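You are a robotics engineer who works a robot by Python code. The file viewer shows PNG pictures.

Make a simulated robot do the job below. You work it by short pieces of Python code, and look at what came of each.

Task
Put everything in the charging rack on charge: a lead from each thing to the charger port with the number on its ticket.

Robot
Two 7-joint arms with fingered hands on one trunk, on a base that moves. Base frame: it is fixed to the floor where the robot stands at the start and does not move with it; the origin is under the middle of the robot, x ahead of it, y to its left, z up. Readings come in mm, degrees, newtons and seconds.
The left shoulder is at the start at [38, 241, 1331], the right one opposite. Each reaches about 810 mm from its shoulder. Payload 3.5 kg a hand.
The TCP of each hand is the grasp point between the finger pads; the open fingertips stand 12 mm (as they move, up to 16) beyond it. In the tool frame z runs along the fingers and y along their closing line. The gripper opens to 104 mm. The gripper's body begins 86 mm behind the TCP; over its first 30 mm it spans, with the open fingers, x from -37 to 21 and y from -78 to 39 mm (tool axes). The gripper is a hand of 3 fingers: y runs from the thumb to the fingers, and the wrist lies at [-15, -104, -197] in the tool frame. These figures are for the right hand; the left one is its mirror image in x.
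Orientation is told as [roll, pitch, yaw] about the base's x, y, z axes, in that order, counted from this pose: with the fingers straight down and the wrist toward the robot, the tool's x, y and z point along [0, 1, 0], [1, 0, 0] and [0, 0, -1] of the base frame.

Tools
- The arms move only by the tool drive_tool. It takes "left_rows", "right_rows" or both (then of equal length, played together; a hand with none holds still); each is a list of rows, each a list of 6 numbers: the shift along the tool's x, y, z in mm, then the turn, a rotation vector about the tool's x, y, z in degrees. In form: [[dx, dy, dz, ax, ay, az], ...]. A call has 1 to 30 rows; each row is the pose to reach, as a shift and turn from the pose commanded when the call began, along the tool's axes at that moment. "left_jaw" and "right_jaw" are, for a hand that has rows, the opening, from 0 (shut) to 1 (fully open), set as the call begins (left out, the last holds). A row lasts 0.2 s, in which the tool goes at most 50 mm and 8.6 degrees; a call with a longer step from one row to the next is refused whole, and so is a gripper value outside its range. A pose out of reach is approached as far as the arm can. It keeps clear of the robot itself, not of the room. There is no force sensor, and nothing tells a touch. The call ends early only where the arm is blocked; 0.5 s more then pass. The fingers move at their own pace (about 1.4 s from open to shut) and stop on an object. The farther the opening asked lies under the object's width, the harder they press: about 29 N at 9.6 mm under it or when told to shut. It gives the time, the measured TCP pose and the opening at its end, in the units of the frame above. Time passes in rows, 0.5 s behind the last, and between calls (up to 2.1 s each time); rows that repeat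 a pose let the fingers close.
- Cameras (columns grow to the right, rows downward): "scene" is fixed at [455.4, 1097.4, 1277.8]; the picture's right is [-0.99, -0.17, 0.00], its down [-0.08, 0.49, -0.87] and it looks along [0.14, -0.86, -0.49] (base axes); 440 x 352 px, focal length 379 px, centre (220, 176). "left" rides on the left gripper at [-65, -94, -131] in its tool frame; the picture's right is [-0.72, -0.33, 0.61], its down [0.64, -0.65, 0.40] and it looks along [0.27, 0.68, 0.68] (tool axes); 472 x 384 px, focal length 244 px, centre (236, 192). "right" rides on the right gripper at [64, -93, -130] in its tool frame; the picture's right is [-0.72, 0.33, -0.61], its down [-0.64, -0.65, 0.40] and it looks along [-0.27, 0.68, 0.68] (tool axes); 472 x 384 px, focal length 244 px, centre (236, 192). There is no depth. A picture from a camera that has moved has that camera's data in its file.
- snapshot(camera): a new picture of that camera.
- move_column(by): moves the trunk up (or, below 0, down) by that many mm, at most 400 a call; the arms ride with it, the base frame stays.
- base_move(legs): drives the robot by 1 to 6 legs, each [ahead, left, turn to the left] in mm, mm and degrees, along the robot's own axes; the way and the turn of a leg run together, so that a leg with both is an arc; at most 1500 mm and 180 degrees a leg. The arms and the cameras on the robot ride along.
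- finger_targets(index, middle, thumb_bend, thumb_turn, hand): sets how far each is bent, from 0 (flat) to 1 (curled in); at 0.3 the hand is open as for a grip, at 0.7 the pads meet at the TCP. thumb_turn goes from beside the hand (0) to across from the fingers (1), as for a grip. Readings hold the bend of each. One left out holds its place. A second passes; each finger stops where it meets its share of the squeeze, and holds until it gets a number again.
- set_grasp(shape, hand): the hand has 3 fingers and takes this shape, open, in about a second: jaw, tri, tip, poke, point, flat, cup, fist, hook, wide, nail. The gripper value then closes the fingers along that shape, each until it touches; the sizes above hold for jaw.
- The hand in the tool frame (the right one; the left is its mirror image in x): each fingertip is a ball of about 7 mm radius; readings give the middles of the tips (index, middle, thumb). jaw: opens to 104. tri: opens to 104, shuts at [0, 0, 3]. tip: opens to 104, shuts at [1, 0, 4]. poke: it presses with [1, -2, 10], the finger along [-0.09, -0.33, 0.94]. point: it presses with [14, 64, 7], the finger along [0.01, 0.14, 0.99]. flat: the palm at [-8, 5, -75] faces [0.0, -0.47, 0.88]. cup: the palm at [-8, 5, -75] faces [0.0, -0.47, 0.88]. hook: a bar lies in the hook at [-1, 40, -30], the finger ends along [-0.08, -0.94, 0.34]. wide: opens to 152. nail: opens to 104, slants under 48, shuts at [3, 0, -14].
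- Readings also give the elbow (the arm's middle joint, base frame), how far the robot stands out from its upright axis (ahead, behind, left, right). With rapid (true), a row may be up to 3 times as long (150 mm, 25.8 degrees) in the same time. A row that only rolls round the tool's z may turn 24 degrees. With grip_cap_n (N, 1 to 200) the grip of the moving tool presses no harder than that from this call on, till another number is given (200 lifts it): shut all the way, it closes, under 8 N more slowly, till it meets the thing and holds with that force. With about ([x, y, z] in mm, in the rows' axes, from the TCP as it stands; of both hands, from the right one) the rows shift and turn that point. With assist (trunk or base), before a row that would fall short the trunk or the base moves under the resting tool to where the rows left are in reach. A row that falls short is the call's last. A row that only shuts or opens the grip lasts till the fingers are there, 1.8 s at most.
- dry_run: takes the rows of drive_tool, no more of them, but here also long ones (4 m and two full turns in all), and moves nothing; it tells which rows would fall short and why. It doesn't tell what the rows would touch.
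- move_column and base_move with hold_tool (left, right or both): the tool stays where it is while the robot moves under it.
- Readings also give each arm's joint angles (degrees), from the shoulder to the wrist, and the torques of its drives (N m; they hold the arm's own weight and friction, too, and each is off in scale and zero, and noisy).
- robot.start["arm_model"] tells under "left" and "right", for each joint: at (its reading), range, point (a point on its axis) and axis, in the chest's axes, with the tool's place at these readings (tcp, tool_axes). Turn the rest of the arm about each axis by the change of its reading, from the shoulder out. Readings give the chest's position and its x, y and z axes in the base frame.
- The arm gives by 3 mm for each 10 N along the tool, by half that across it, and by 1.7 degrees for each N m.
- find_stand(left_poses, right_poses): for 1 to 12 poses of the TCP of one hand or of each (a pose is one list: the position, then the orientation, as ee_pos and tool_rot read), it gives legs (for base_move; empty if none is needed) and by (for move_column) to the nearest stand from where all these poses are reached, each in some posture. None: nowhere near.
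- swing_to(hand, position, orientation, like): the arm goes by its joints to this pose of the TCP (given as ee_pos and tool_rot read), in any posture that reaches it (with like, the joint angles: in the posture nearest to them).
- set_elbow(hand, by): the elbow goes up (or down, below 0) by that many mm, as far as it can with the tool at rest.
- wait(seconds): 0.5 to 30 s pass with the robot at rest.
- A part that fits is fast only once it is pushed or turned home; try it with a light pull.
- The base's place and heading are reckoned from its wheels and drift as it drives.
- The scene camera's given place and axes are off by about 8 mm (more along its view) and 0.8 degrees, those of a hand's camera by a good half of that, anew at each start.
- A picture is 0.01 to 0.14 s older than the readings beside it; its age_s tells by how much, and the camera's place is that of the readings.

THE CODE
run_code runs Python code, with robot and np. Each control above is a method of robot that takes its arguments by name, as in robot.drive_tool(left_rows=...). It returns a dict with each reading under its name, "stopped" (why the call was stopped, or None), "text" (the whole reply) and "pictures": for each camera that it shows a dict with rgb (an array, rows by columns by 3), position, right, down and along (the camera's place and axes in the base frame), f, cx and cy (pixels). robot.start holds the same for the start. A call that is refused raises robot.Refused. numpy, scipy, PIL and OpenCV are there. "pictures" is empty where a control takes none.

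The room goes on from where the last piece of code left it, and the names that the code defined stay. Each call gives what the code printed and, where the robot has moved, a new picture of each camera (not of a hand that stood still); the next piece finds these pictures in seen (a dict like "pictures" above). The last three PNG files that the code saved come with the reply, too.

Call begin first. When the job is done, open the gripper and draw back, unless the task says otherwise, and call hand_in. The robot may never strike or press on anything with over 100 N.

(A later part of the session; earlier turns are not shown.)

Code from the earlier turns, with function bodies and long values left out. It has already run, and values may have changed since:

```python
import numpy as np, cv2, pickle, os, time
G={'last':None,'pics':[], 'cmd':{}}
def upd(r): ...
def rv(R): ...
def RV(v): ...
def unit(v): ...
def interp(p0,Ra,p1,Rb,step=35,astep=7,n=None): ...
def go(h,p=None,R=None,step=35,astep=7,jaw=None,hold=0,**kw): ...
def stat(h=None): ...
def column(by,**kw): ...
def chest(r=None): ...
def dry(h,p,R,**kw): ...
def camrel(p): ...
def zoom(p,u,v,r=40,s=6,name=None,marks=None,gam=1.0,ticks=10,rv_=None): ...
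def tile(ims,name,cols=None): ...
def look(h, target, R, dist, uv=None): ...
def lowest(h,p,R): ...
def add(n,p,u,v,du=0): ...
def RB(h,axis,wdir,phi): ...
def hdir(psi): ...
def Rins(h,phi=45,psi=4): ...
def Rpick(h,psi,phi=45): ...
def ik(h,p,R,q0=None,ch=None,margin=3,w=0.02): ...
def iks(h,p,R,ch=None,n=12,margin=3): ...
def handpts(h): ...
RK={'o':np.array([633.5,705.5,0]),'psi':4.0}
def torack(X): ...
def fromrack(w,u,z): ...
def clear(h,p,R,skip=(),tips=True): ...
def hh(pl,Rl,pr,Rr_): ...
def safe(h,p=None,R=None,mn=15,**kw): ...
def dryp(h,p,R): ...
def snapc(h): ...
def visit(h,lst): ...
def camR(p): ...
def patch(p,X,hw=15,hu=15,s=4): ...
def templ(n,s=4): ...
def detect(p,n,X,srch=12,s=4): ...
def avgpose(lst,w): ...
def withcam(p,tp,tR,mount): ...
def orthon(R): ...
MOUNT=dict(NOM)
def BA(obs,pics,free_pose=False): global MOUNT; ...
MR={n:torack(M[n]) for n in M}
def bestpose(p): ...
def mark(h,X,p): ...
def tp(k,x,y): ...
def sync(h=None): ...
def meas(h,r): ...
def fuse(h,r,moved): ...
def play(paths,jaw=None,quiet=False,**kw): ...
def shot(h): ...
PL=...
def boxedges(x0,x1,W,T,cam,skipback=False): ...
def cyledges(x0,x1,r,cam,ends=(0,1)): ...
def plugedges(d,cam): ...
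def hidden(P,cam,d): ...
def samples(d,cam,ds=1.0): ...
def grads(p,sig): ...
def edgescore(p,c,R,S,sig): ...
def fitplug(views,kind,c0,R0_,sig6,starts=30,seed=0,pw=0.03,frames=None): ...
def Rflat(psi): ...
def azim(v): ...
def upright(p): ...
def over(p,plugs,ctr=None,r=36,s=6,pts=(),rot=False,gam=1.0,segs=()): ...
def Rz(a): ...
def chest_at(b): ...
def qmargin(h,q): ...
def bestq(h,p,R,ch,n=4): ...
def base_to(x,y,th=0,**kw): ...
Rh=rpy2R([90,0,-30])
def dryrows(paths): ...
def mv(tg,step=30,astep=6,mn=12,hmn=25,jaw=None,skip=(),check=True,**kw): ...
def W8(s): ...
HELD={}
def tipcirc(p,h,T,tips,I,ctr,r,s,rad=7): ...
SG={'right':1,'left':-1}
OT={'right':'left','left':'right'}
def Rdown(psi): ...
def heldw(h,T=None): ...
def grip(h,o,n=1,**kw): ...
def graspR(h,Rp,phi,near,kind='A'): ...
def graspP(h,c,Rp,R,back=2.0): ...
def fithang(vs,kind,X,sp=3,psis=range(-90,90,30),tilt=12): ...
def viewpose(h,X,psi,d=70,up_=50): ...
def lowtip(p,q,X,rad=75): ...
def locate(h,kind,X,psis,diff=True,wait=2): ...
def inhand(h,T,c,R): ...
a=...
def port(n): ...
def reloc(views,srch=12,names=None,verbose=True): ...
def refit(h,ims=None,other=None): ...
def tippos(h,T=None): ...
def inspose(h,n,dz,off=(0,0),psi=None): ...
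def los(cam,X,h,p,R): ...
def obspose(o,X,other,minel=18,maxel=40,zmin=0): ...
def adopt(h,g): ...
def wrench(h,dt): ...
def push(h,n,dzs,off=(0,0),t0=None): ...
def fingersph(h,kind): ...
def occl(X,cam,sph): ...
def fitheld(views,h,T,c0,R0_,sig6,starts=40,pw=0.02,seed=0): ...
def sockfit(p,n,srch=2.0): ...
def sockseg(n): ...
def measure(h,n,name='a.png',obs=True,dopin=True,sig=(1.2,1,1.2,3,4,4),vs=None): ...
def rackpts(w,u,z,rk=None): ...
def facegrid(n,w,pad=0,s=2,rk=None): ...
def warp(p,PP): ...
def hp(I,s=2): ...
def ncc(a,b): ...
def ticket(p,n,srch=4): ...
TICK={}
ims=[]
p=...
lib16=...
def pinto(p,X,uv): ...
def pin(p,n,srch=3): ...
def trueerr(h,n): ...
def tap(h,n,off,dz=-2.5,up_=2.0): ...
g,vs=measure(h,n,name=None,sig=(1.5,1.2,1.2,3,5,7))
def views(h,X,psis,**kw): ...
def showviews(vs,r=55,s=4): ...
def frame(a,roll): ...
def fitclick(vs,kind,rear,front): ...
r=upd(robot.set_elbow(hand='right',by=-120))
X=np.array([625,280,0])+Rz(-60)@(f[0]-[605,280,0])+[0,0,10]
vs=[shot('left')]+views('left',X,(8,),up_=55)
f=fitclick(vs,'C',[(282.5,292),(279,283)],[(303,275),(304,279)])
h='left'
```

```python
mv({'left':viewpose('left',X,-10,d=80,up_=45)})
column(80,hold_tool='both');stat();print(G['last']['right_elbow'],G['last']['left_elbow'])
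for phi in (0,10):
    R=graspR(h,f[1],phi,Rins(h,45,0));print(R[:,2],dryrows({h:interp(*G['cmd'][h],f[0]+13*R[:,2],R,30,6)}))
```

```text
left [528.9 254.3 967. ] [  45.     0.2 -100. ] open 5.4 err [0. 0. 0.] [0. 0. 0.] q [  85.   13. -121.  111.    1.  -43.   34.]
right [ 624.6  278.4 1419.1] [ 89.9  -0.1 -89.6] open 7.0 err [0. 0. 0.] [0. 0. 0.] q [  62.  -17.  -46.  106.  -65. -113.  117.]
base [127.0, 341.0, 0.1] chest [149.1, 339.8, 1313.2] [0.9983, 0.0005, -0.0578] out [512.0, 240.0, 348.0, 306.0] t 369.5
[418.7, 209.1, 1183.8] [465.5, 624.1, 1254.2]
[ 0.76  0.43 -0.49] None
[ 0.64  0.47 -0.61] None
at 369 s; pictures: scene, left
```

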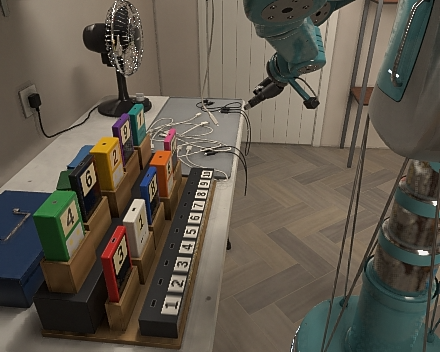

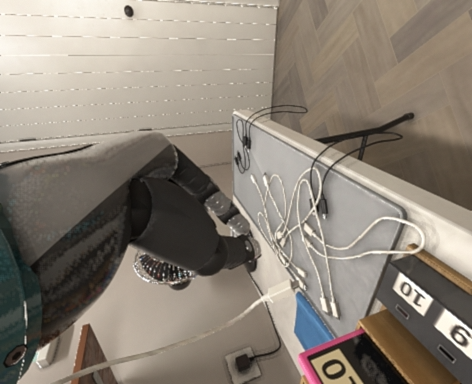

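```python
vs=views('left',f[0],(-40,20),up_=55)
f=fitplug(vs,'C',f[0],f[1],[2,2,2,5,3,3],40,pw=0.01);print(f[0],f[1][:,0],f[2]);ims=[over(p,[('C',f[0],f[1])],r=26,s=6) for p in vs]
R=graspR(h,f[1],5,Rins(h,45,0));NP=np.array([-3.,0,-13.])
p=f[0]-2*f[1][:,0]-R@NP
mv({h:(p-75*R[:,2],R)});upd(robot.set_grasp(shape='nail',hand=h));r=grip(h,0.26);print(r['left_opening'],r['left_fingertips'])
mv({h:(p,R)},step=8);W8(1);a=shot(h)
g=fitplug([a],'C',f[0],f[1],[1.5,1.5,1.5,6,3,3],20);print(a['T'][1].T@(f[0]-a['T'][0]),a['T'][1].T@(g[0]-a['T'][0]),g[2])
ims.append(over(a,[('C',g[0],g[1])],r=40,s=5));tile(ims,'a.png')
```

```text
Traceback (most recent call last):
  File "code77", line 2, in <module>
    vs=views('left',f[0],(-40,20),up_=55)
  File "code68", line 5, in views
    mv({h:viewpose(h,X,ps,**kw)});W8(1.5);vs.append(shot(h))
    ~~^^^^^^^^^^^^^^^^^^^^^^^^^^^
Exception: dry: left hand would fall short: row 11 (row 11: the arm would meet the other arm; short by 4.0 mm and 3.0 degrees; the last pose is in reach with the trunk moved by 50.0 mm; with assist the robot looks for a place from which the rows are in reach)
at 373 s; pictures: scene, left
```

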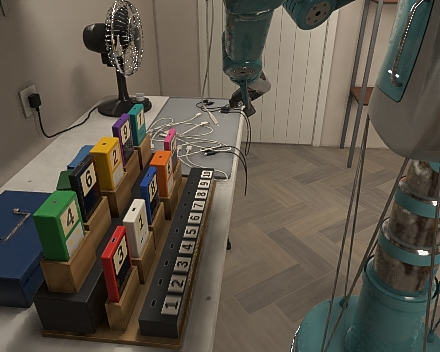

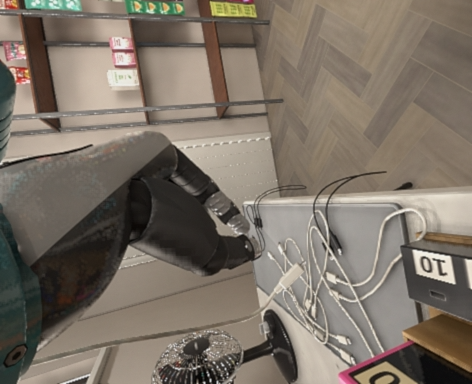

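```python
vs=[shot('left')]+views('left',f[0],(10,),up_=50)
f=fitplug(vs,'C',f[0],f[1],[2,2,2,5,3,3],40,pw=0.01);print(f[0],f[1][:,0],f[2]);ims=[over(p,[('C',f[0],f[1])],r=26,s=6) for p in vs]
R=graspR(h,f[1],5,Rins(h,45,0));NP=np.array([-3.,0,-13.])
p=f[0]-2*f[1][:,0]-R@NP
mv({h:(p-75*R[:,2],R)});upd(robot.set_grasp(shape='nail',hand=h));r=grip(h,0.26);print(r['left_opening'],r['left_fingertips'])
mv({h:(p,R)},step=8);W8(1);a=shot(h)
g=fitplug([a],'C',f[0],f[1],[1.5,1.5,1.5,6,3,3],20);print(a['T'][1].T@(f[0]-a['T'][0]),a['T'][1].T@(g[0]-a['T'][0]),g[2])
ims.append(over(a,[('C',g[0],g[1])],r=40,s=5));tile(ims,'a.png')
```

```text
[616.34 253.78 922.87] [-0.6   0.24 -0.76] 2.23
Traceback (most recent call last):
  File "code78", line 6, in <module>
    mv({h:(p-75*R[:,2],R)});upd(robot.set_grasp(shape='nail',hand=h));r=grip(h,0.26);print(r['left_opening'],r['left_fingertips'])
    ~~^^^^^^^^^^^^^^^^^^^^^
Exception: dry: left hand would fall short: row 3, 4, 5 (row 3: the arm would meet the other arm; short by 7.0 mm and 6.0 degrees; the last pose is in reach with the trunk moved by 50.0 mm; with assist the robot looks for a place from which the rows are in reach)
at 376 s; pictures: scene, left
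```

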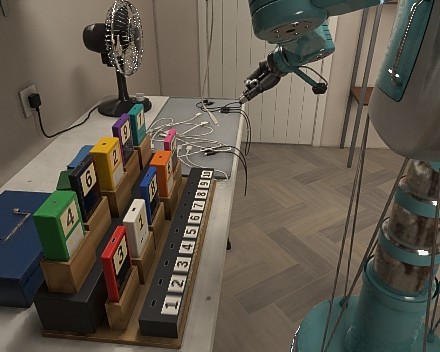

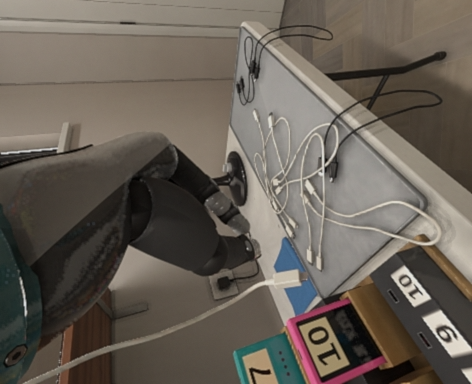

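```python
R=graspR(h,f[1],0,Rins(h,45,0));p=f[0]-2*f[1][:,0]-R@NP
for d in (55,45,35):
    pre=p-d*R[:,2]+[0,0,-d*0.3];t=dryrows({h:interp(*G['cmd'][h],pre,R,30,6)+interp(pre,R,p,R,10)});print(d,t)
    if not t: break
if not t:
    mv({h:(pre,R)});upd(robot.set_grasp(shape='nail',hand=h));r=grip(h,0.26);print(r['left_opening'],r['left_fingertips'])
    mv({h:(p,R)},step=8);W8(1);a=shot(h)
    g=fitplug([a],'C',f[0],f[1],[1.5,1.5,1.5,6,3,3],20);print(a['T'][1].T@(f[0]-a['T'][0]),a['T'][1].T@(g[0]-a['T'][0]),g[2])
    ims.append(over(a,[('C',g[0],g[1])],r=40,s=5))
tile(ims,'a.png')
```

```text
55 None
27.1 [[-2.4, 19.5, -14.1], [9.0, -4.0, -48.2], [-1.5, -21.2, -16.1]]
[ -5.07   0.31 -13.36] [ -5.09   0.38 -12.54] 2.12
at 383 s; pictures: scene, left, a.png
```

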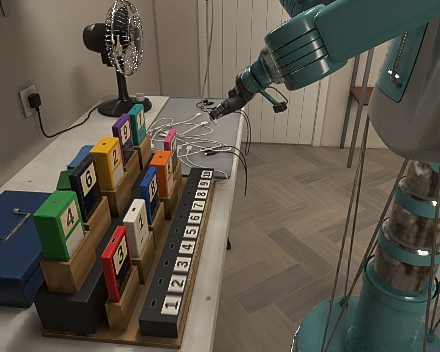

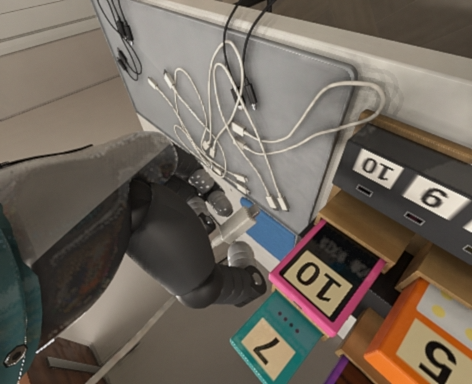

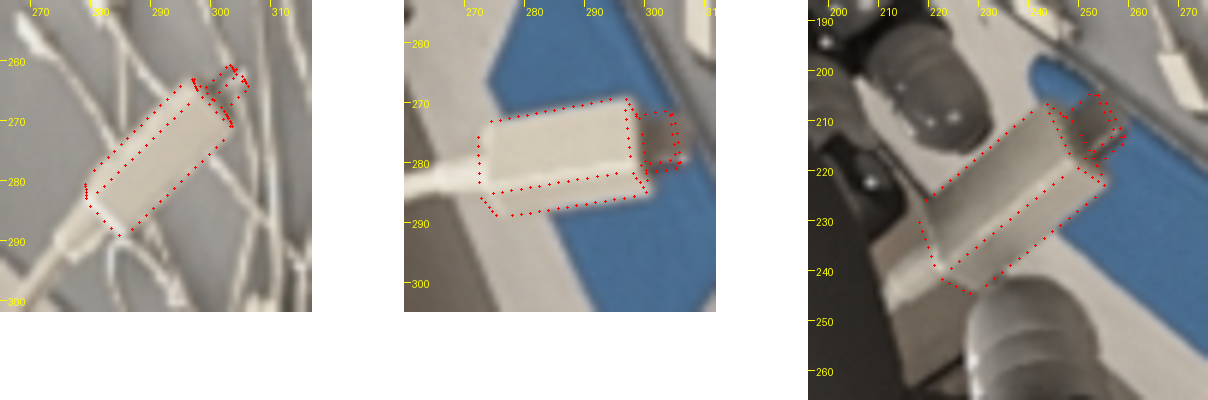

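```python
ims=[]
for cap in (5,15,200):
    r=grip(h,0.0,grip_cap_n=cap);W8(2);a=shot(h);print(cap,G['last']['left_opening'],G['last']['left_fingertips'])
    g=fitplug([a],'C',g[0],g[1],[1.5,.6,1.5,8,6,4],20);print(a['T'][1].T@(g[0]-a['T'][0]),(a['T'][1].T@g[1])[:,:2].T.round(2).tolist(),g[2])
    ims.append(over(a,[('C',g[0],g[1])],r=34,s=6,gam=.8))
    if G['last']['left_opening']<4: break
tile(ims,'a.png')
```

```text
5 8.1 [[-3.7, 10.4, -12.9], [8.5, -2.7, -57.1], [-3.0, -13.3, -16.5]]
[ -4.78   0.25 -11.28] [[-1.0, 0.04, 0.07], [0.05, 1.0, 0.08]] 1.74
15 6.3 [[-3.1, 8.6, -13.0], [9.7, -2.2, -58.8], [-3.1, -12.8, -15.5]]
[ -4.66   0.15 -10.69] [[-0.99, 0.09, 0.08], [0.1, 0.99, 0.1]] 1.75
200 5.6 [[-2.9, 9.2, -13.1], [9.7, -2.2, -58.8], [-3.1, -12.7, -15.8]]
[ -4.74   0.34 -11.25] [[-0.99, 0.14, 0.09], [0.15, 0.98, 0.14]] 1.7
at 392 s; pictures: scene, left, a.png
```

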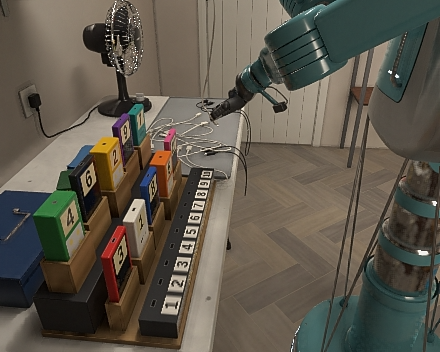

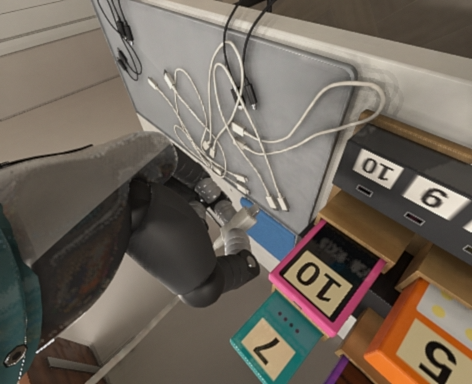

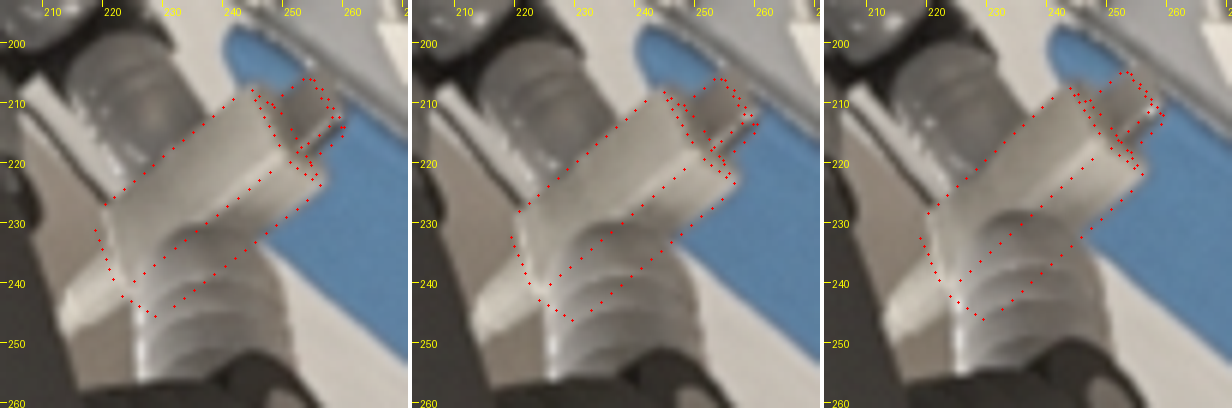

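```python
grip(h,0.3);mv({h:(p-28*R[:,2],R)},step=8);upd(robot.set_grasp(shape='tri',hand=h));r=grip(h,0.27);print(r['left_opening'],r['left_fingertips'])
W8(2);NP=np.array([-4.5,0,3.3]);p=f[0]-R@NP
mv({h:(p,R)},step=6);W8(1);a=shot(h)
g=fitplug([a],'C',f[0],f[1],[1.5,1.5,1.5,6,3,3],20);print(a['T'][1].T@(f[0]-a['T'][0]),a['T'][1].T@(g[0]-a['T'][0]),g[2])
tile([over(a,[('C',g[0],g[1])],r=40,s=6)],'a.png')
```

```text
29.0 [[-9.1, 21.2, 4.5], [9.4, 20.5, 3.8], [-0.2, -22.7, 3.4]]
[-4.63 -0.06  3.35] [-5.45 -0.29  3.45] 2.25
at 402 s; pictures: scene, left, a.png
```

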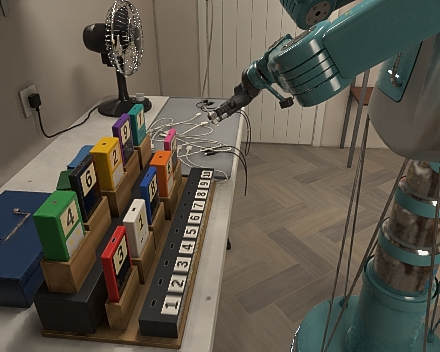

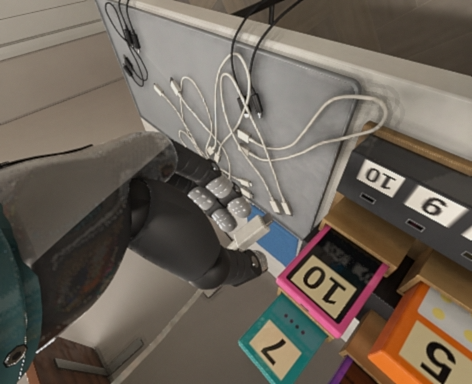

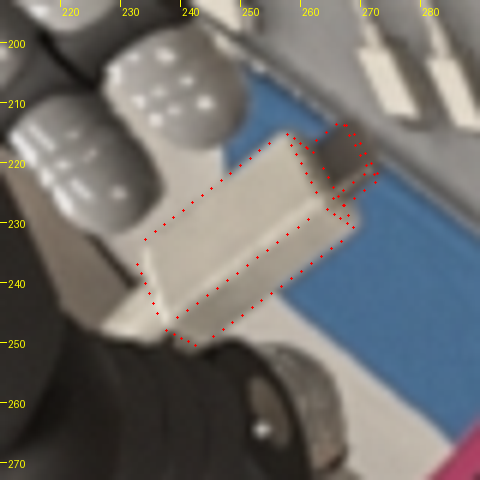

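```python
go(h,G['cmd'][h][0]+R@np.array([-1.4,0,0]));ims=[]
for cap in (5,15,200):
    r=grip(h,0.0,grip_cap_n=cap);W8(2);a=shot(h);print(cap,G['last']['left_opening'],G['last']['left_fingertips'])
    g=fitplug([a],'C',g[0],g[1],[1.5,.6,1.5,8,6,6],20);print(a['T'][1].T@(g[0]-a['T'][0]),(a['T'][1].T@g[1])[:,:2].T.round(2).tolist(),g[2])
    ims.append(over(a,[('C',g[0],g[1])],r=34,s=6,gam=.8))
    if G['last']['left_opening']<3: break
tile(ims,'a.png')
```

```text
5 6.4 [[-9.5, 10.7, 4.3], [8.9, 9.9, 3.5], [0.7, -14.0, 2.3]]
[-4.   -0.72  5.03] [[-0.99, 0.07, 0.1], [0.07, 1.0, 0.04]] 1.86
15 8.9 [[-9.6, 10.3, 3.1], [8.4, 9.5, 4.1], [-0.1, -11.8, 3.3]]
[-3.94 -0.48  4.14] [[-0.98, 0.13, 0.13], [0.14, 0.99, 0.05]] 2.01
200 5.9 [[-10.4, 8.3, 3.0], [8.4, 9.5, 4.1], [-0.1, -11.8, 3.3]]
[-4.14 -0.34  4.39] [[-0.98, 0.06, 0.17], [0.07, 1.0, 0.06]] 1.88
at 411 s; pictures: scene, left, a.png
```

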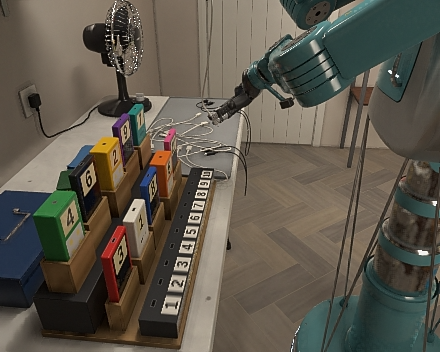

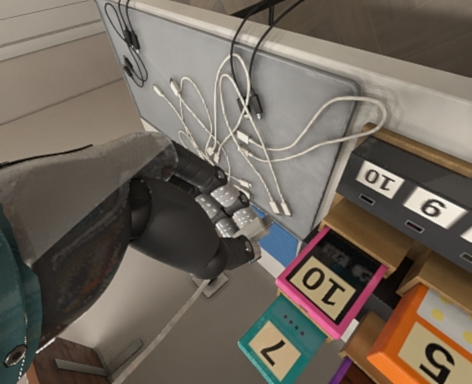

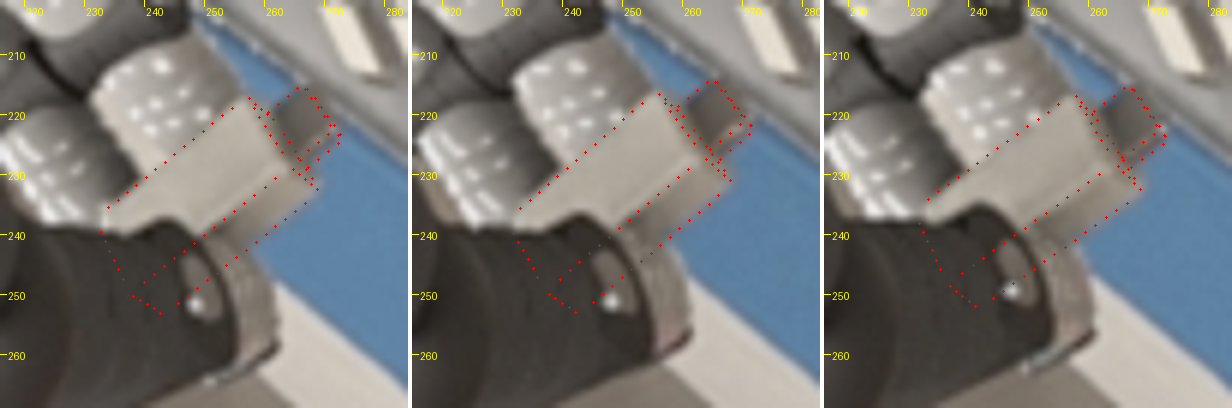

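```python
lib17=r'''
def fingersph(h,kind):
    s=SG[h];w=PL[kind]['W']/2;L=[];xs=[9,-8.5] if G['last'][h+'_shape']=='tri' else [1.]
    for x in xs:
        for t in range(0,50,4): L.append([s*x,w+4.5+.45*t,3.3-.89*t,7.6+t*.04])
    for t in range(0,24,3): L.append([s*.3,-w-6-.66*t,2.8-.75*t,8.8+t*.06])
    for t in np.linspace(0,1,10): L.append([0,-w-21-t*14,-14-t*45,11+t*6])
    return np.array(L)
def inspose(h,n,dz,off=(0,0),psi=None,lean=(0,0)):
    k,c,Rp=HELD[h];ps=RK['psi'] if psi is None else psi;phi=np.degrees(np.arctan2(Rp[2,0],SG[h]*Rp[0,0]))
    Rs=[Rdown(a)@Rp.T for a in (ps,ps+180)];R=min(Rs,key=lambda R:np.linalg.norm(rv(R.T@Rins(h,phi,ps))))
    if k=='B':
        R_=Rins(h,phi,ps);a=R_@Rp[:,0];ax=np.cross(a,[0,0,-1]);R=RV(unit(ax+1e-12)*np.degrees(np.arcsin(np.linalg.norm(ax))))@R_
    R=RV(-lean[0]*hdir(RK['psi']+90)-lean[1]*hdir(RK['psi']))@R
    tip=fromrack(MR[n][0]+off[0],MR[n][1]+off[1],MR[n][2]+dz)
    return tip-R@(c+Rp[:,0]*(PL[k]['L']/2+PL[k]['tl'])),R
'''
open('/workdir/lib17.py','w').write(lib17); exec(lib17)
HELD[h]=('C',a['T'][1].T@(g[0]-a['T'][0]),a['T'][1].T@g[1]);n='d10'
mv({'left':([630,380,1000],Rins('left',20,4)),'right':([630,270,1400],Rz(-30)@Rh)},step=15,astep=4)
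mv({'right':[([630,230,1380],Rh),([650,130,1230],Rpick('right',90,45)),([670,110,1090],Rpick('right',140,45)),([720,130,1020],Rins('right',45,4))]},step=20)
ps=inspose(h,n,10);print(clear(h,*ps));ob=obspose('right',port(n),ps)
mv({h:[(ps[0]+[-20,20,70],ps[1]),(ps[0]+[0,0,25],ps[1])],'right':[(ob[0]+[0,-30,50],ob[1]),ob]},step=20)
l=shot('left');r_=shot('right');reloc([l,r_],6)
g,vs=measure(h,n,sig=(1.2,1,1.2,3,5,5));stat()
```

```text
(16.0, 'front', 11)
obs [ 738.58  223.44 1012.52] [34, 58, 270, 54, 78]
reloc n 8 shift [-1.22 -1.08  0.25  0.95] err med/max 0.08 0.37
reloc n 8 shift [-0.    0.01  0.01 -0.01] err med/max 0.09 0.36
d10 tip(w,u,z) [-4.09 -0.65 34.5 ] pred [ 0.6 -0.5 34.5] lean(w,u) -7.4 -2.8 yaw 0.0 sc 2.56 pins [[-1.1, -1.4, -0.3], [-0.2, -0.2, -0.4]]
left [705.1 314.2 961.1] [ 80.    3.5 -90.1] open 6.3 err [-0.37 -0.35  0.54] [ 0.09  0.06 -0.17] q [ 46.  17. -80.  79. -48. -26.  13.]
right [ 738.9  225.3 1012.7] [-45.2   0.1  94. ] open 7.3 err [0.17 0.95 0.09] [-0.04 -0.11 -0.12] q [ 45.  26. -39.  83.  64. -51. -84.]
base [127.0, 341.0, 0.1] chest [148.8, 340.9, 1312.7] [0.9983, 0.0005, -0.0578] out [628.0, 240.0, 371.0, 432.0] t 424.3
at 424 s; pictures: scene, right, left, a.png
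```

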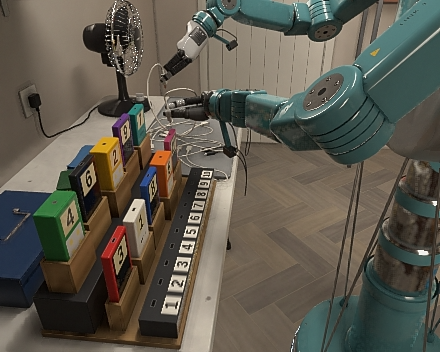

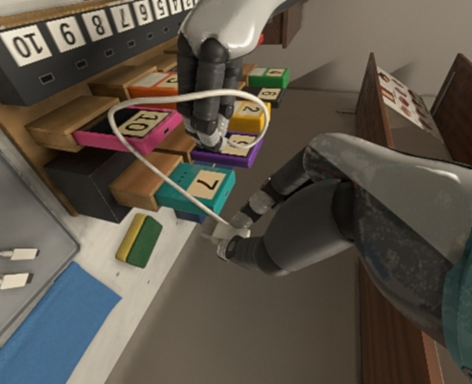

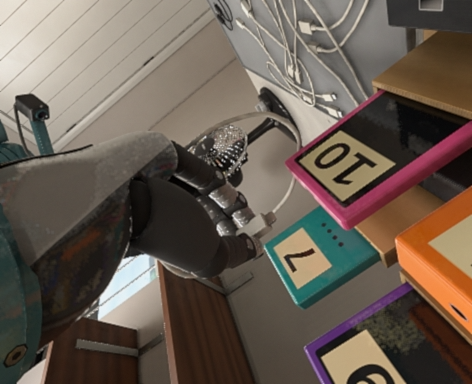

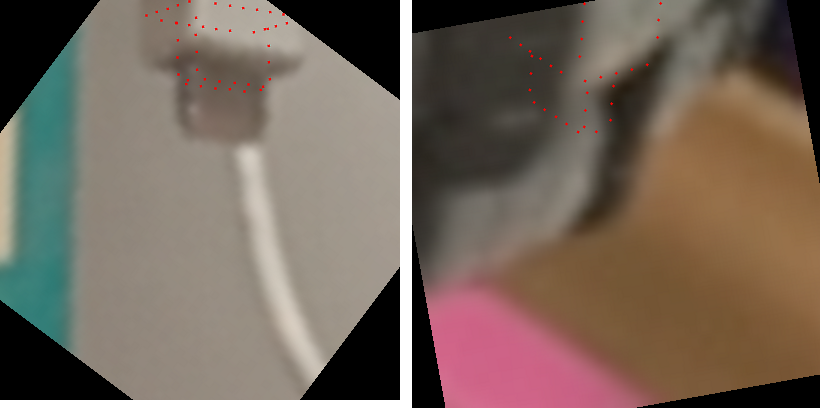

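```python
l=vs[0];k,c,Rp=heldw(h,l['T'])
tile([over(a,[('C',a['T'][0]+a['T'][1]@HELD[h][1],a['T'][1]@HELD[h][2])],r=36,s=6,gam=.8),over(shot('left'),[(k,c,Rp)],r=36,s=6,gam=.8),over(vs[1],[(k,c,Rp)],r=36,s=6,gam=.8)],'a.png')
print(G['last']['left_fingertips'])
```

```text
[[-8.3, 9.7, 4.0], [8.0, 7.1, 2.4], [-2.9, -11.0, 3.7]]
at 424 s; pictures: a.png
```

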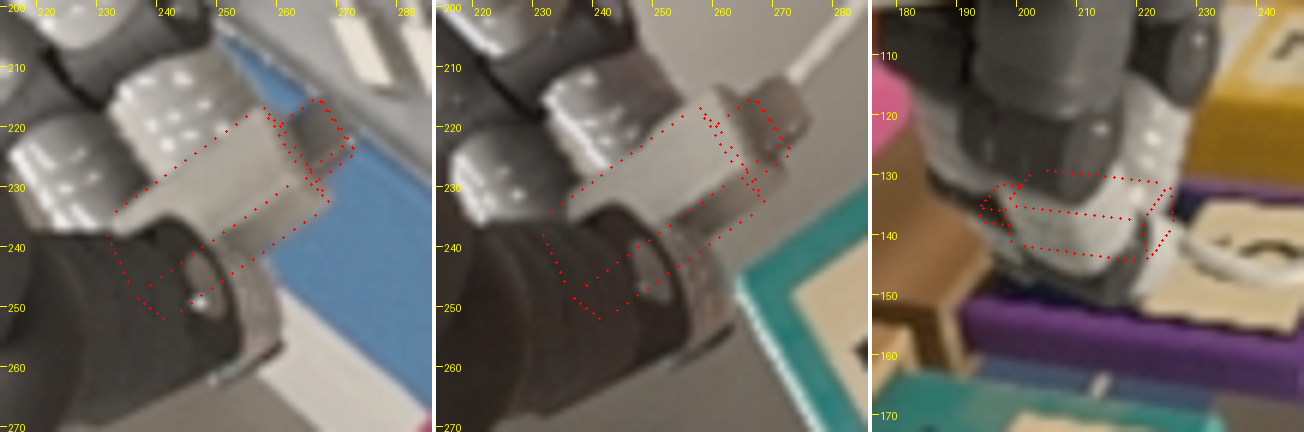

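```python
lib18=r'''
def los(cam,X,h,p,R):
    P=np.vstack([handpts(h)[:-3],fingersph(h,HELD[h][0] if h in HELD else 'C')]);Q=p+P[:,:3]@R.T;d=X-cam;L=np.linalg.norm(d);d/=L
    t=np.clip((Q-cam)@d,0,L-1);return float((np.linalg.norm(Q-cam-t[:,None]*d,axis=1)-P[:,3]).min())
def boxlos(cam,X):
    A=torack(cam);B=torack(X);P=A+(B-A)*np.linspace(0,.97,60)[:,None]
    for n,(w,u,z) in MR.items():
        if n[0]=='d':
            t=w-TICK[n][0]
            if ((abs(P[:,0]-w)<t+1)&(abs(P[:,1]-u)<38)&(P[:,2]<z+0.5)).any(): return False
    return True
def obspose(o,X,other,minel=10,maxel=35,zmin=0,azp=80,elp=20,phis=(10,30,45,60),cmin=35):
    L=[];s=SG[o]
    for phi in phis:
      for dps in (0,15,30,45,60):
        R=Rins(o,phi,RK['psi']+s*dps)
        for D in (230,270,320):
          for uv in ((200,150),(170,170),(200,110),(160,130),(150,200),(230,130),(170,240),(170,290)):
            p=look(o,X,R,D,(uv[0] if s>0 else 472-uv[0],uv[1]));cam=p+R@MOUNT[o][0];el=np.degrees(np.arcsin(unit(cam-X)[2]))
            if not minel<el<maxel or p[2]<zmin: continue
            c=clear(o,p,R)[0]
            if c<cmin: continue
            d=hh(p,R,*other) if o=='left' else hh(*other,p,R)
            if d<40: continue
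            ls=los(cam,X+[0,0,2],OT[o],*other)
            if ls<2 or not boxlos(cam,X+[0,0,1.5]): continue
            az=s*(azim(X-cam)-RK['psi']);sc=-D/40-abs(az-azp)/12-abs(el-elp)/8+min(d,80)/40-abs(dps)/40+min(ls,6)/3
            L.append((sc,p,R,el,az,D,c,d,ls,phi,dps))
    L.sort(key=lambda t:-t[0])
    for b in L[:25]:
        if ik(o,b[1],b[2],margin=8)[1]<1.5: print('obs',b[1],'el,az,D,clr,hh,los,phi,dps',[round(float(x)) for x in b[3:]]);return b[1],b[2]
    raise Exception('no observer pose %d'%len(L))
def ownfit(h,sig=(2.5,.7,1.2,3,5,5),v=None,verbose=True):
    v=v or shot(h);k,c,R=heldw(h,v['T']);g=fitheld([v],h,v['T'],c,R,sig)
    HELD[h]=(k,v['T'][1].T@(g[0]-v['T'][0]),v['T'][1].T@g[1])
    if verbose: print(h,inhand(h,v['T'],g[0],g[1]),g[2])
    return v
'''
open('/workdir/lib18.py','w').write(lib18); exec(lib18)
v=ownfit(h);ps=inspose(h,n,3);ob=obspose('right',port(n),ps)
mv({'right':[(ob[0]+[0,-20,30],ob[1]),ob]},step=20);W8(3);v=ownfit(h)
mv({h:inspose(h,n,8)},step=8,mn=0)
g,vs=measure(h,n,sig=(1.2,1,1.2,3,5,5))
```

```text
left {'fwd': 5.9, 'y': 0.2, 'n': 0.6, 'phi': 10.8, 'skew': 4.4, 'roll': 3.6} 2.34
obs [761.   202.46 985.66] el,az,D,clr,hh,los,phi,dps [18, 73, 270, 58, 67, 5, 30, 15]
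left {'fwd': 6.2, 'y': 0.3, 'n': 0.8, 'phi': 11.3, 'skew': 4.8, 'roll': 3.7} 2.42
<string>:52: RuntimeWarning: Mean of empty slice.
numpy/_core/_methods.py:136: RuntimeWarning: invalid value encountered in divide
  ret = um.true_divide(
<string>:52: RuntimeWarning: invalid value encountered in scalar divide
Traceback (most recent call last):
  File "code85", line 44, in <module>
    g,vs=measure(h,n,sig=(1.2,1,1.2,3,5,5))
         ~~~~~~~^^^^^^^^^^^^^^^^^^^^^^^^^^^
ValueError: All-NaN slice encountered
at 430 s; pictures: scene, right, left
```

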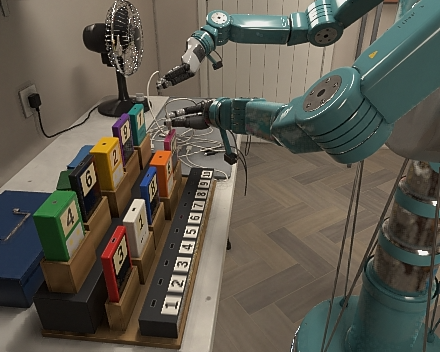

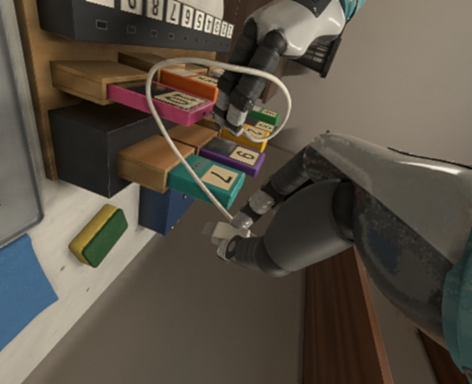

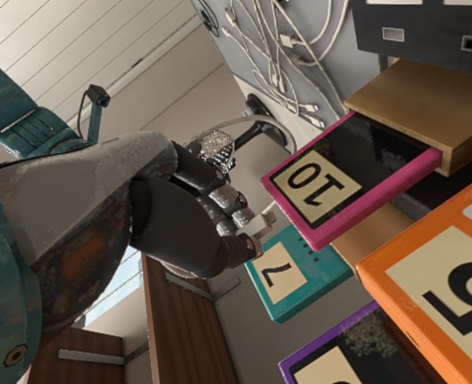

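```python
lib16=lib16.replace("d=sockfit(p,n,srch) if not G.get('nosock') else None;X=port(n);el=np.degrees(np.arcsin(unit(p['position']-X)[2]));L=[];tag=''","X=port(n);el=np.degrees(np.arcsin(unit(p['position']-X)[2]));L=[];tag='';d=sockfit(p,n,srch) if (el>13 and not G.get('nosock')) else None").replace("el>17","el>13")
open('/workdir/lib16.py','w').write(lib16); exec(lib16)
g,vs=measure(h,n,sig=(1.2,1,1.2,3,5,5));print(inhand(h,vs[0]['T'],g[0],g[1]))
```

```text
d10 tip(w,u,z) [-2.17  0.36  8.14] pred [0.3 0.5 8. ] lean(w,u) -4.2 -2.5 yaw 1.2 sc 2.06 pins [[-0.8, -1.2, 0.1], [-0.8, 0.1, -0.1]]
{'fwd': 6.0, 'y': 0.9, 'n': -0.1, 'phi': 7.0, 'skew': 2.4, 'roll': 4.7}
at 430 s; pictures: a.png
```

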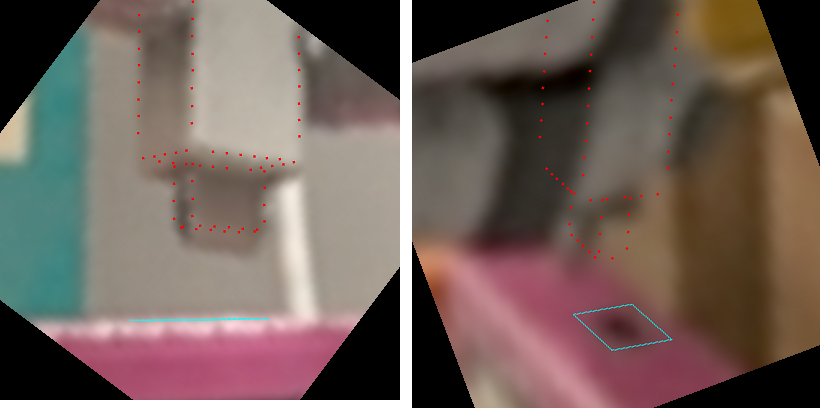

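```python
mv({h:inspose(h,n,120)},step=15)
k,c,Rp=heldw(h);tipX=tippos(h)
ob2=obspose('right',tipX,G['cmd'][h],minel=-15,maxel=8,azp=85,elp=-3,phis=(0,10,20,30))
mv({'right':ob2},step=20);W8(1)
vs=[shot('left'),shot('right')];k,c,Rp=heldw(h,vs[0]['T'])
g=fitheld(vs,h,vs[0]['T'],c+1.2*Rp[:,0],Rp,(1.2,1,1.5,3,5,5));print(inhand(h,vs[0]['T'],g[0],g[1]),g[2])
tile([over(v,pl_,g[0]+6*g[1][:,0],r=r_,s=s_,gam=.75) for pl_ in ([],[(k,g[0],g[1])]) for v,r_,s_ in zip(vs,(25,20),(8,10))],'a.png',2)
```

```text
obs [ 765.16  242.75 1098.87] el,az,D,clr,hh,los,phi,dps [7, 84, 230, 115, 40, 5, 10, 30]
{'fwd': 7.8, 'y': -0.1, 'n': 1.3, 'phi': 1.8, 'skew': -1.3, 'roll': 2.1} 2.32
at 435 s; pictures: scene, right, left, a.png
```

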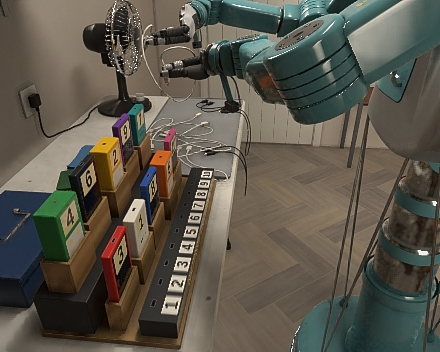

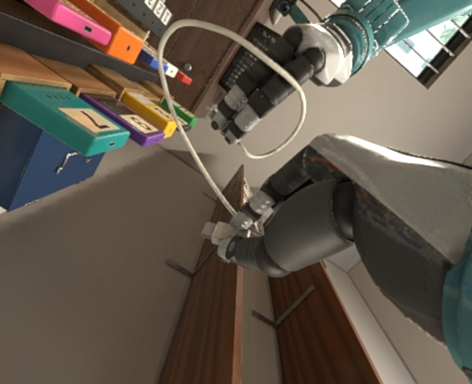

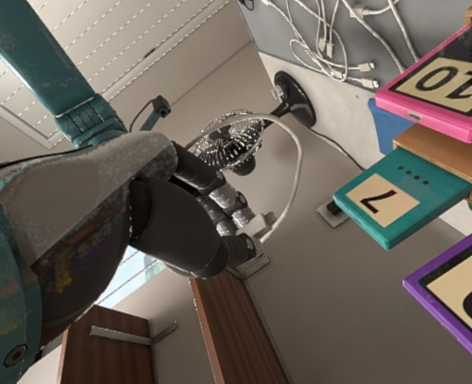

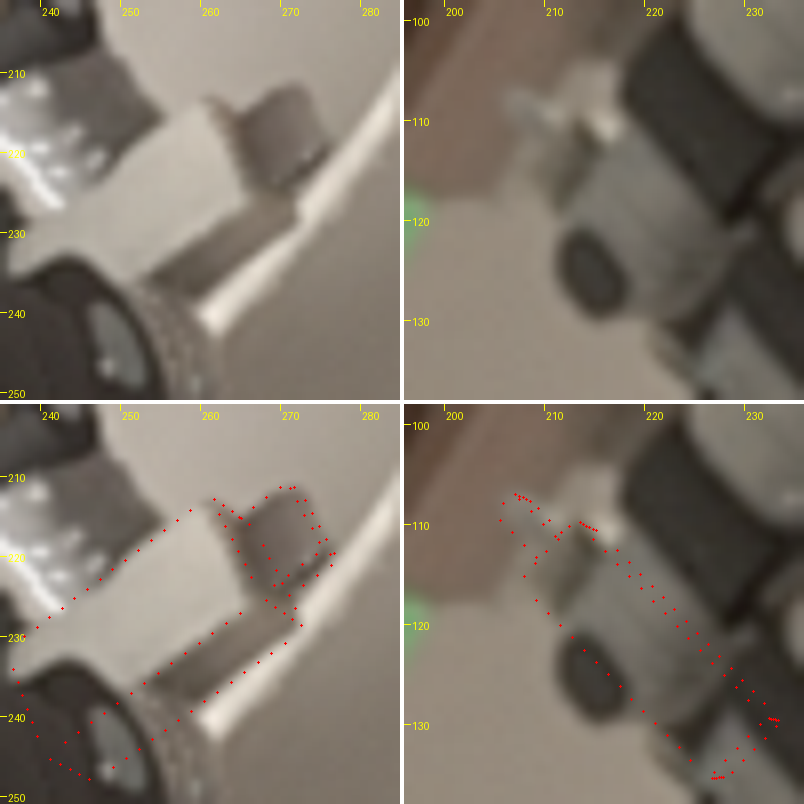

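```python
HELD[h]=('C',vs[0]['T'][1].T@(g[0]-vs[0]['T'][0]),vs[0]['T'][1].T@g[1])
ps=inspose(h,n,3);ob=obspose('right',port(n),ps)
mv({'right':[(ob[0]+[0,-20,60],ob[1]),ob]},step=20)
mv({h:inspose(h,n,25)},step=15,mn=0);mv({h:inspose(h,n,6)},step=5,mn=0)
g,vs=measure(h,n,sig=(.8,.8,.8,2,2,2));print(inhand(h,vs[0]['T'],g[0],g[1]))
```

```text
obs [761.   202.46 985.66] el,az,D,clr,hh,los,phi,dps [18, 73, 270, 58, 69, 7, 30, 15]
d10 tip(w,u,z) [-1.12  0.12  5.65] pred [-0.5 -0.2  6.2] lean(w,u) -0.5 -1.1 yaw 0.4 sc 2.29 pins [[-0.5, -0.7, -0.2], [-0.6, 0.0, -0.3]]
{'fwd': 8.3, 'y': 0.6, 'n': 0.8, 'phi': 1.1, 'skew': -2.2, 'roll': 2.6}
at 440 s; pictures: scene, right, left, a.png
```

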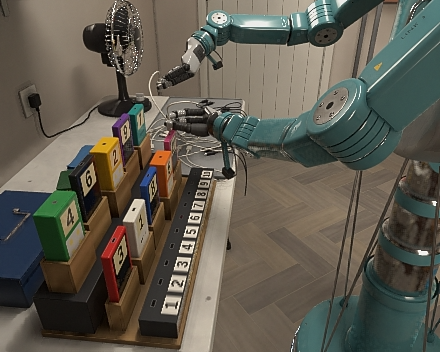

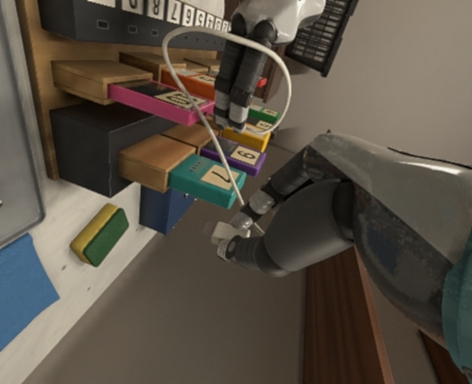

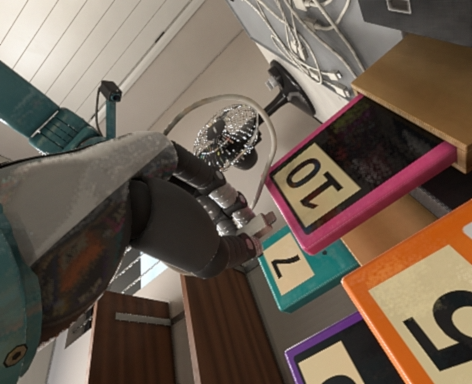

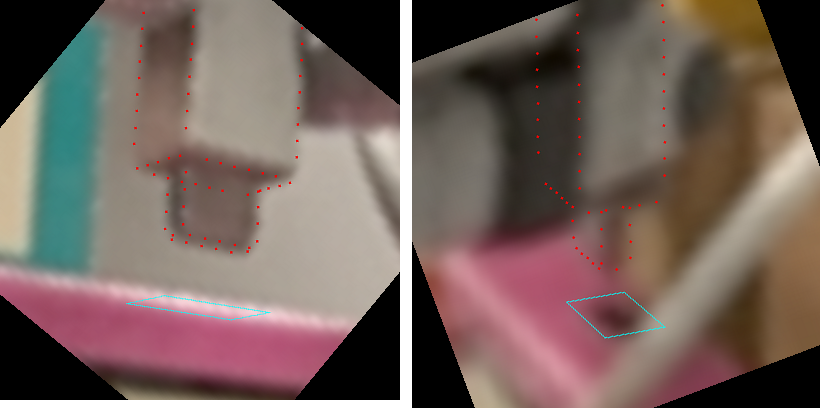

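```python
adopt(h,g);mv({h:inspose(h,n,3)},step=2,mn=0);g,vs=measure(h,n,sig=(.6,.6,.6,1.5,1.5,1.5),name=None);adopt(h,g)
G['contact'][h]=True;t0=push(h,n,[2,0,-1.5,-3]);G['nosock']=True;g,vs=measure(h,n,sig=(1.5,.8,.8,2,2,2));print(inhand(h,vs[0]['T'],g[0],g[1]))
```

```text
no pin in right
d10 tip(w,u,z) [0.62 0.29 3.04] pred [0.3 0.4 3. ] lean(w,u) 0.1 -0.4 yaw -0.0 sc 2.3 pins [[-0.3, -0.4, -0.0], [0.0]]
dz 2 err [ 1.1 -0.7 -0.8] [ 0.2 -0.2 -0.2] F [0. 0. 0.] open 6.3
dz 0 err [ 0.   0.4 -0.5] [ 0.2 -0.2 -0.2] F [ 0.8 -0.2  0.6] open 6.3
dz -1.5 err [ 0.9 -1.1  1.2] [ 0.2 -0.2 -0.2] F [0.3 0.1 2.6] open 6.3
dz -3 err [ 0.9 -1.1  2.3] [ 0.2 -0.3 -0.2] F [ 0.8 -1.2  4.6] open 4.5
no pin in right
d10 tip(w,u,z) [ 0.41  0.88 -0.45] pred [ 0.  0. -3.] lean(w,u) -1.7 -1.2 yaw -0.2 sc 2.42 pins [[-0.6, -0.9, 0.1], [0.0]]
{'fwd': 7.5, 'y': 0.8, 'n': 0.9, 'phi': -0.9, 'skew': -3.7, 'roll': 2.8}
at 443 s; pictures: scene, left, a.png
```

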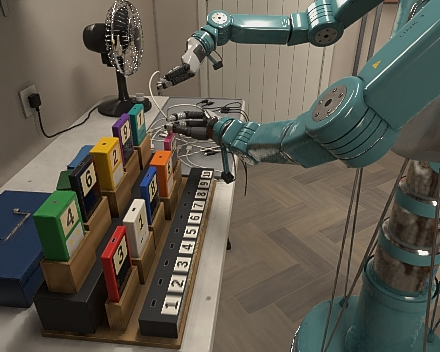

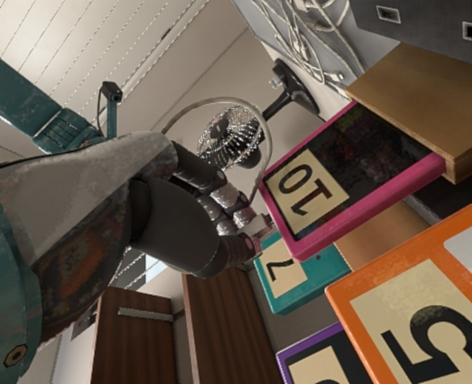

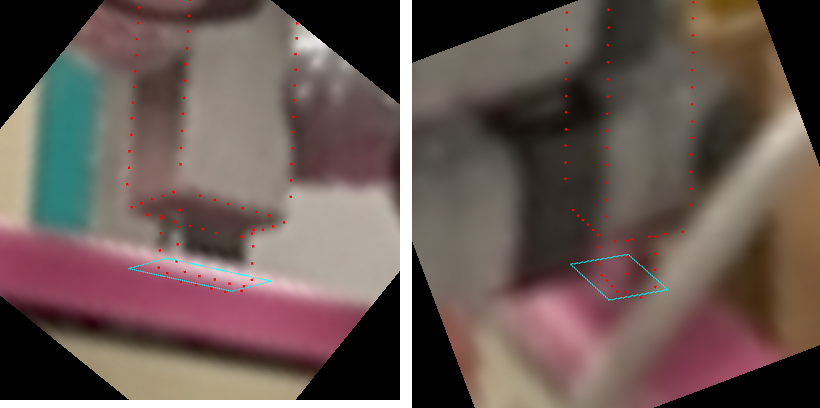

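```python
def depth(h,n):
    v=pin(shot(h),n);sh=v.get('pinshift',np.zeros(3));T=(v['T'][0]+sh,v['T'][1]);k,c,R=heldw(h,T)
    g=fitheld([v],h,T,c,R,(1.5,.7,.7,1.5,2,2.5),starts=15);e=torack(g[0]+g[1][:,0]*(PL[k]['L']/2+PL[k]['tl']))-MR[n]
    return e.round(1),inhand(h,T,g[0],g[1]),g[2],v,g
def slide(h,n,pts,dz,step=0.5):
    path=[];c=G['cmd'][h]
    for o in pts:
        t=inspose(h,n,dz,o);path+=interp(*c,*t,step);c=t
    return play({h:path})
ims=[]
for pts in ([(0,-1.8)],[(-1.6,-1.8),(-1.6,0)],[(-1.6,1),(0,1)],[(1.5,0),(1.5,-1.5)]):
    slide(h,n,pts,-2.5);d=depth(h,n);print(pts,d[0],d[1],d[2],(G['meas'][h][0]-G['cmd'][h][0]).round(1))
    ims.append(over(d[3],[('C',d[4][0],d[4][1])],port(n)+[0,0,5],r=18,s=8,rot=True,gam=.75,segs=sockseg(n)))
    if d[0][2]<-1.5: break
tile(ims,'a.png')
```

```text
[(0, -1.8)] [1.5 1.2 1.9] {'fwd': 5.5, 'y': 0.3, 'n': 1.7, 'phi': 1.8, 'skew': -2.2, 'roll': 3.1} 2.5 [ 0.8 -2.4  2. ]
[(-1.6, -1.8), (-1.6, 0)] [ 0.  -1.1 -5.2] {'fwd': 11.4, 'y': 0.3, 'n': 1.5, 'phi': 2.7, 'skew': -2.6, 'roll': 2.8} 2.38 [-0.1  1.3  0.1]
at 446 s; pictures: scene, a.png
```

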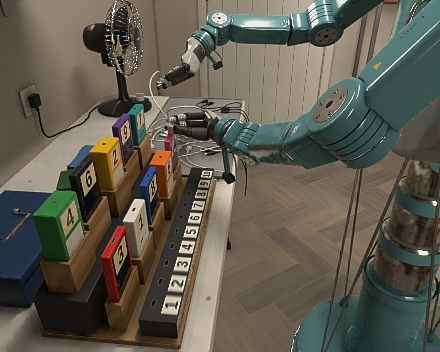

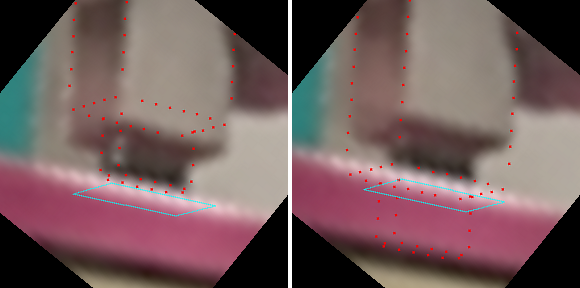

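```python
ims=[]
def peek(h,n):
    v=pin(shot(h),n);return over(v,[],port(n)+[0,0,9],r=24,s=7,rot=True,gam=.75,segs=sockseg(n))
slide(h,n,[(-0.6,-0.5)],-2.5)
for dz in (-4.5,-6.5,-8.5):
    push(h,n,[dz],(-0.6,-0.5),t0);ims.append(peek(h,n));print(G['last']['left_fingertips'])
tile(ims,'a.png')
```

```text
dz -4.5 err [1.9 1.2 3.1] [ 0.  -0.3  0.2] F [ 1.  -1.2  4.5] open 2.8
[[-8.4, 9.8, 3.8], [7.3, 7.7, 3.7], [-2.9, -11.0, 3.7]]
dz -6.5 err [ 1.3 -0.5  2.9] [ 0.  -0.5  0.3] F [ 1.2 -1.4  6.9] open 2.7
[[-8.4, 9.8, 3.8], [7.3, 7.7, 3.7], [-1.7, -10.9, 3.4]]
dz -8.5 err [ 0.8 -0.8  4.4] [-0.1 -0.6  0.3] F [ 0.5 -1.3  9.1] open 2.7
[[-8.4, 9.8, 3.8], [7.3, 7.7, 3.7], [-1.7, -10.9, 3.4]]
at 448 s; pictures: scene, a.png
```

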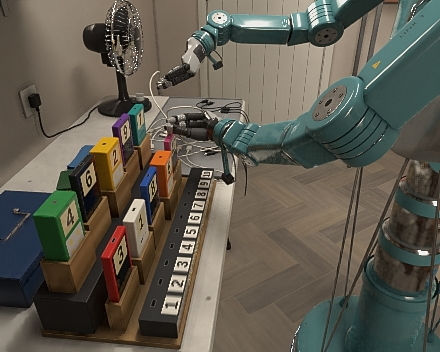

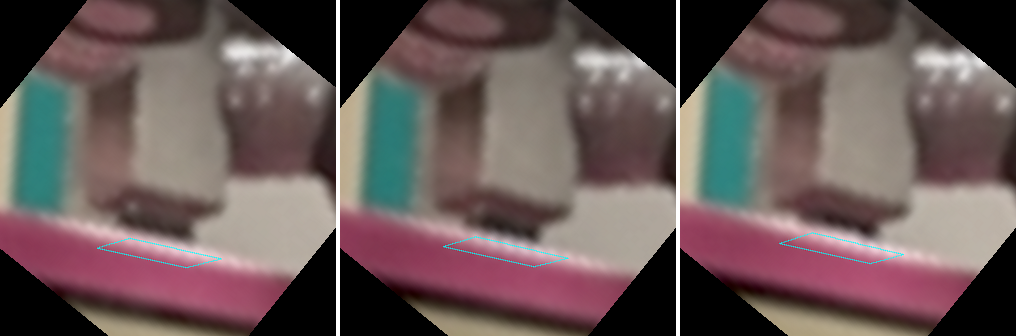

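```python
ims=[]
for dz in (-11,-13.5,-16):
    push(h,n,[dz],(-0.9,-0.7),t0);ims.append(peek(h,n));print(G['last']['left_fingertips'])
tile(ims,'a.png')
```

```text
dz -11 err [ 1.6 -0.4  2.8] [ 0.  -0.5  0.2] F [ 0.9 -1.3  8.1] open 2.7
[[-8.4, 9.8, 3.8], [7.3, 7.7, 3.7], [-1.7, -10.9, 3.4]]
dz -13.5 err [ 2.3 -1.4  5.9] [-0.3 -0.8  0.3] F [ 1.1 -1.4 10.9] open 2.7
[[-8.4, 9.8, 3.8], [7.3, 7.7, 3.7], [-1.7, -10.9, 3.4]]
dz -16 err [ 2.  -1.5  7.9] [-0.3 -0.9  0.3] F [-0.6 -0.5 15.4] open 2.7
[[-8.4, 9.8, 3.8], [6.5, 6.4, 2.5], [0.1, -10.8, 2.8]]
at 451 s; pictures: scene, left, a.png
```

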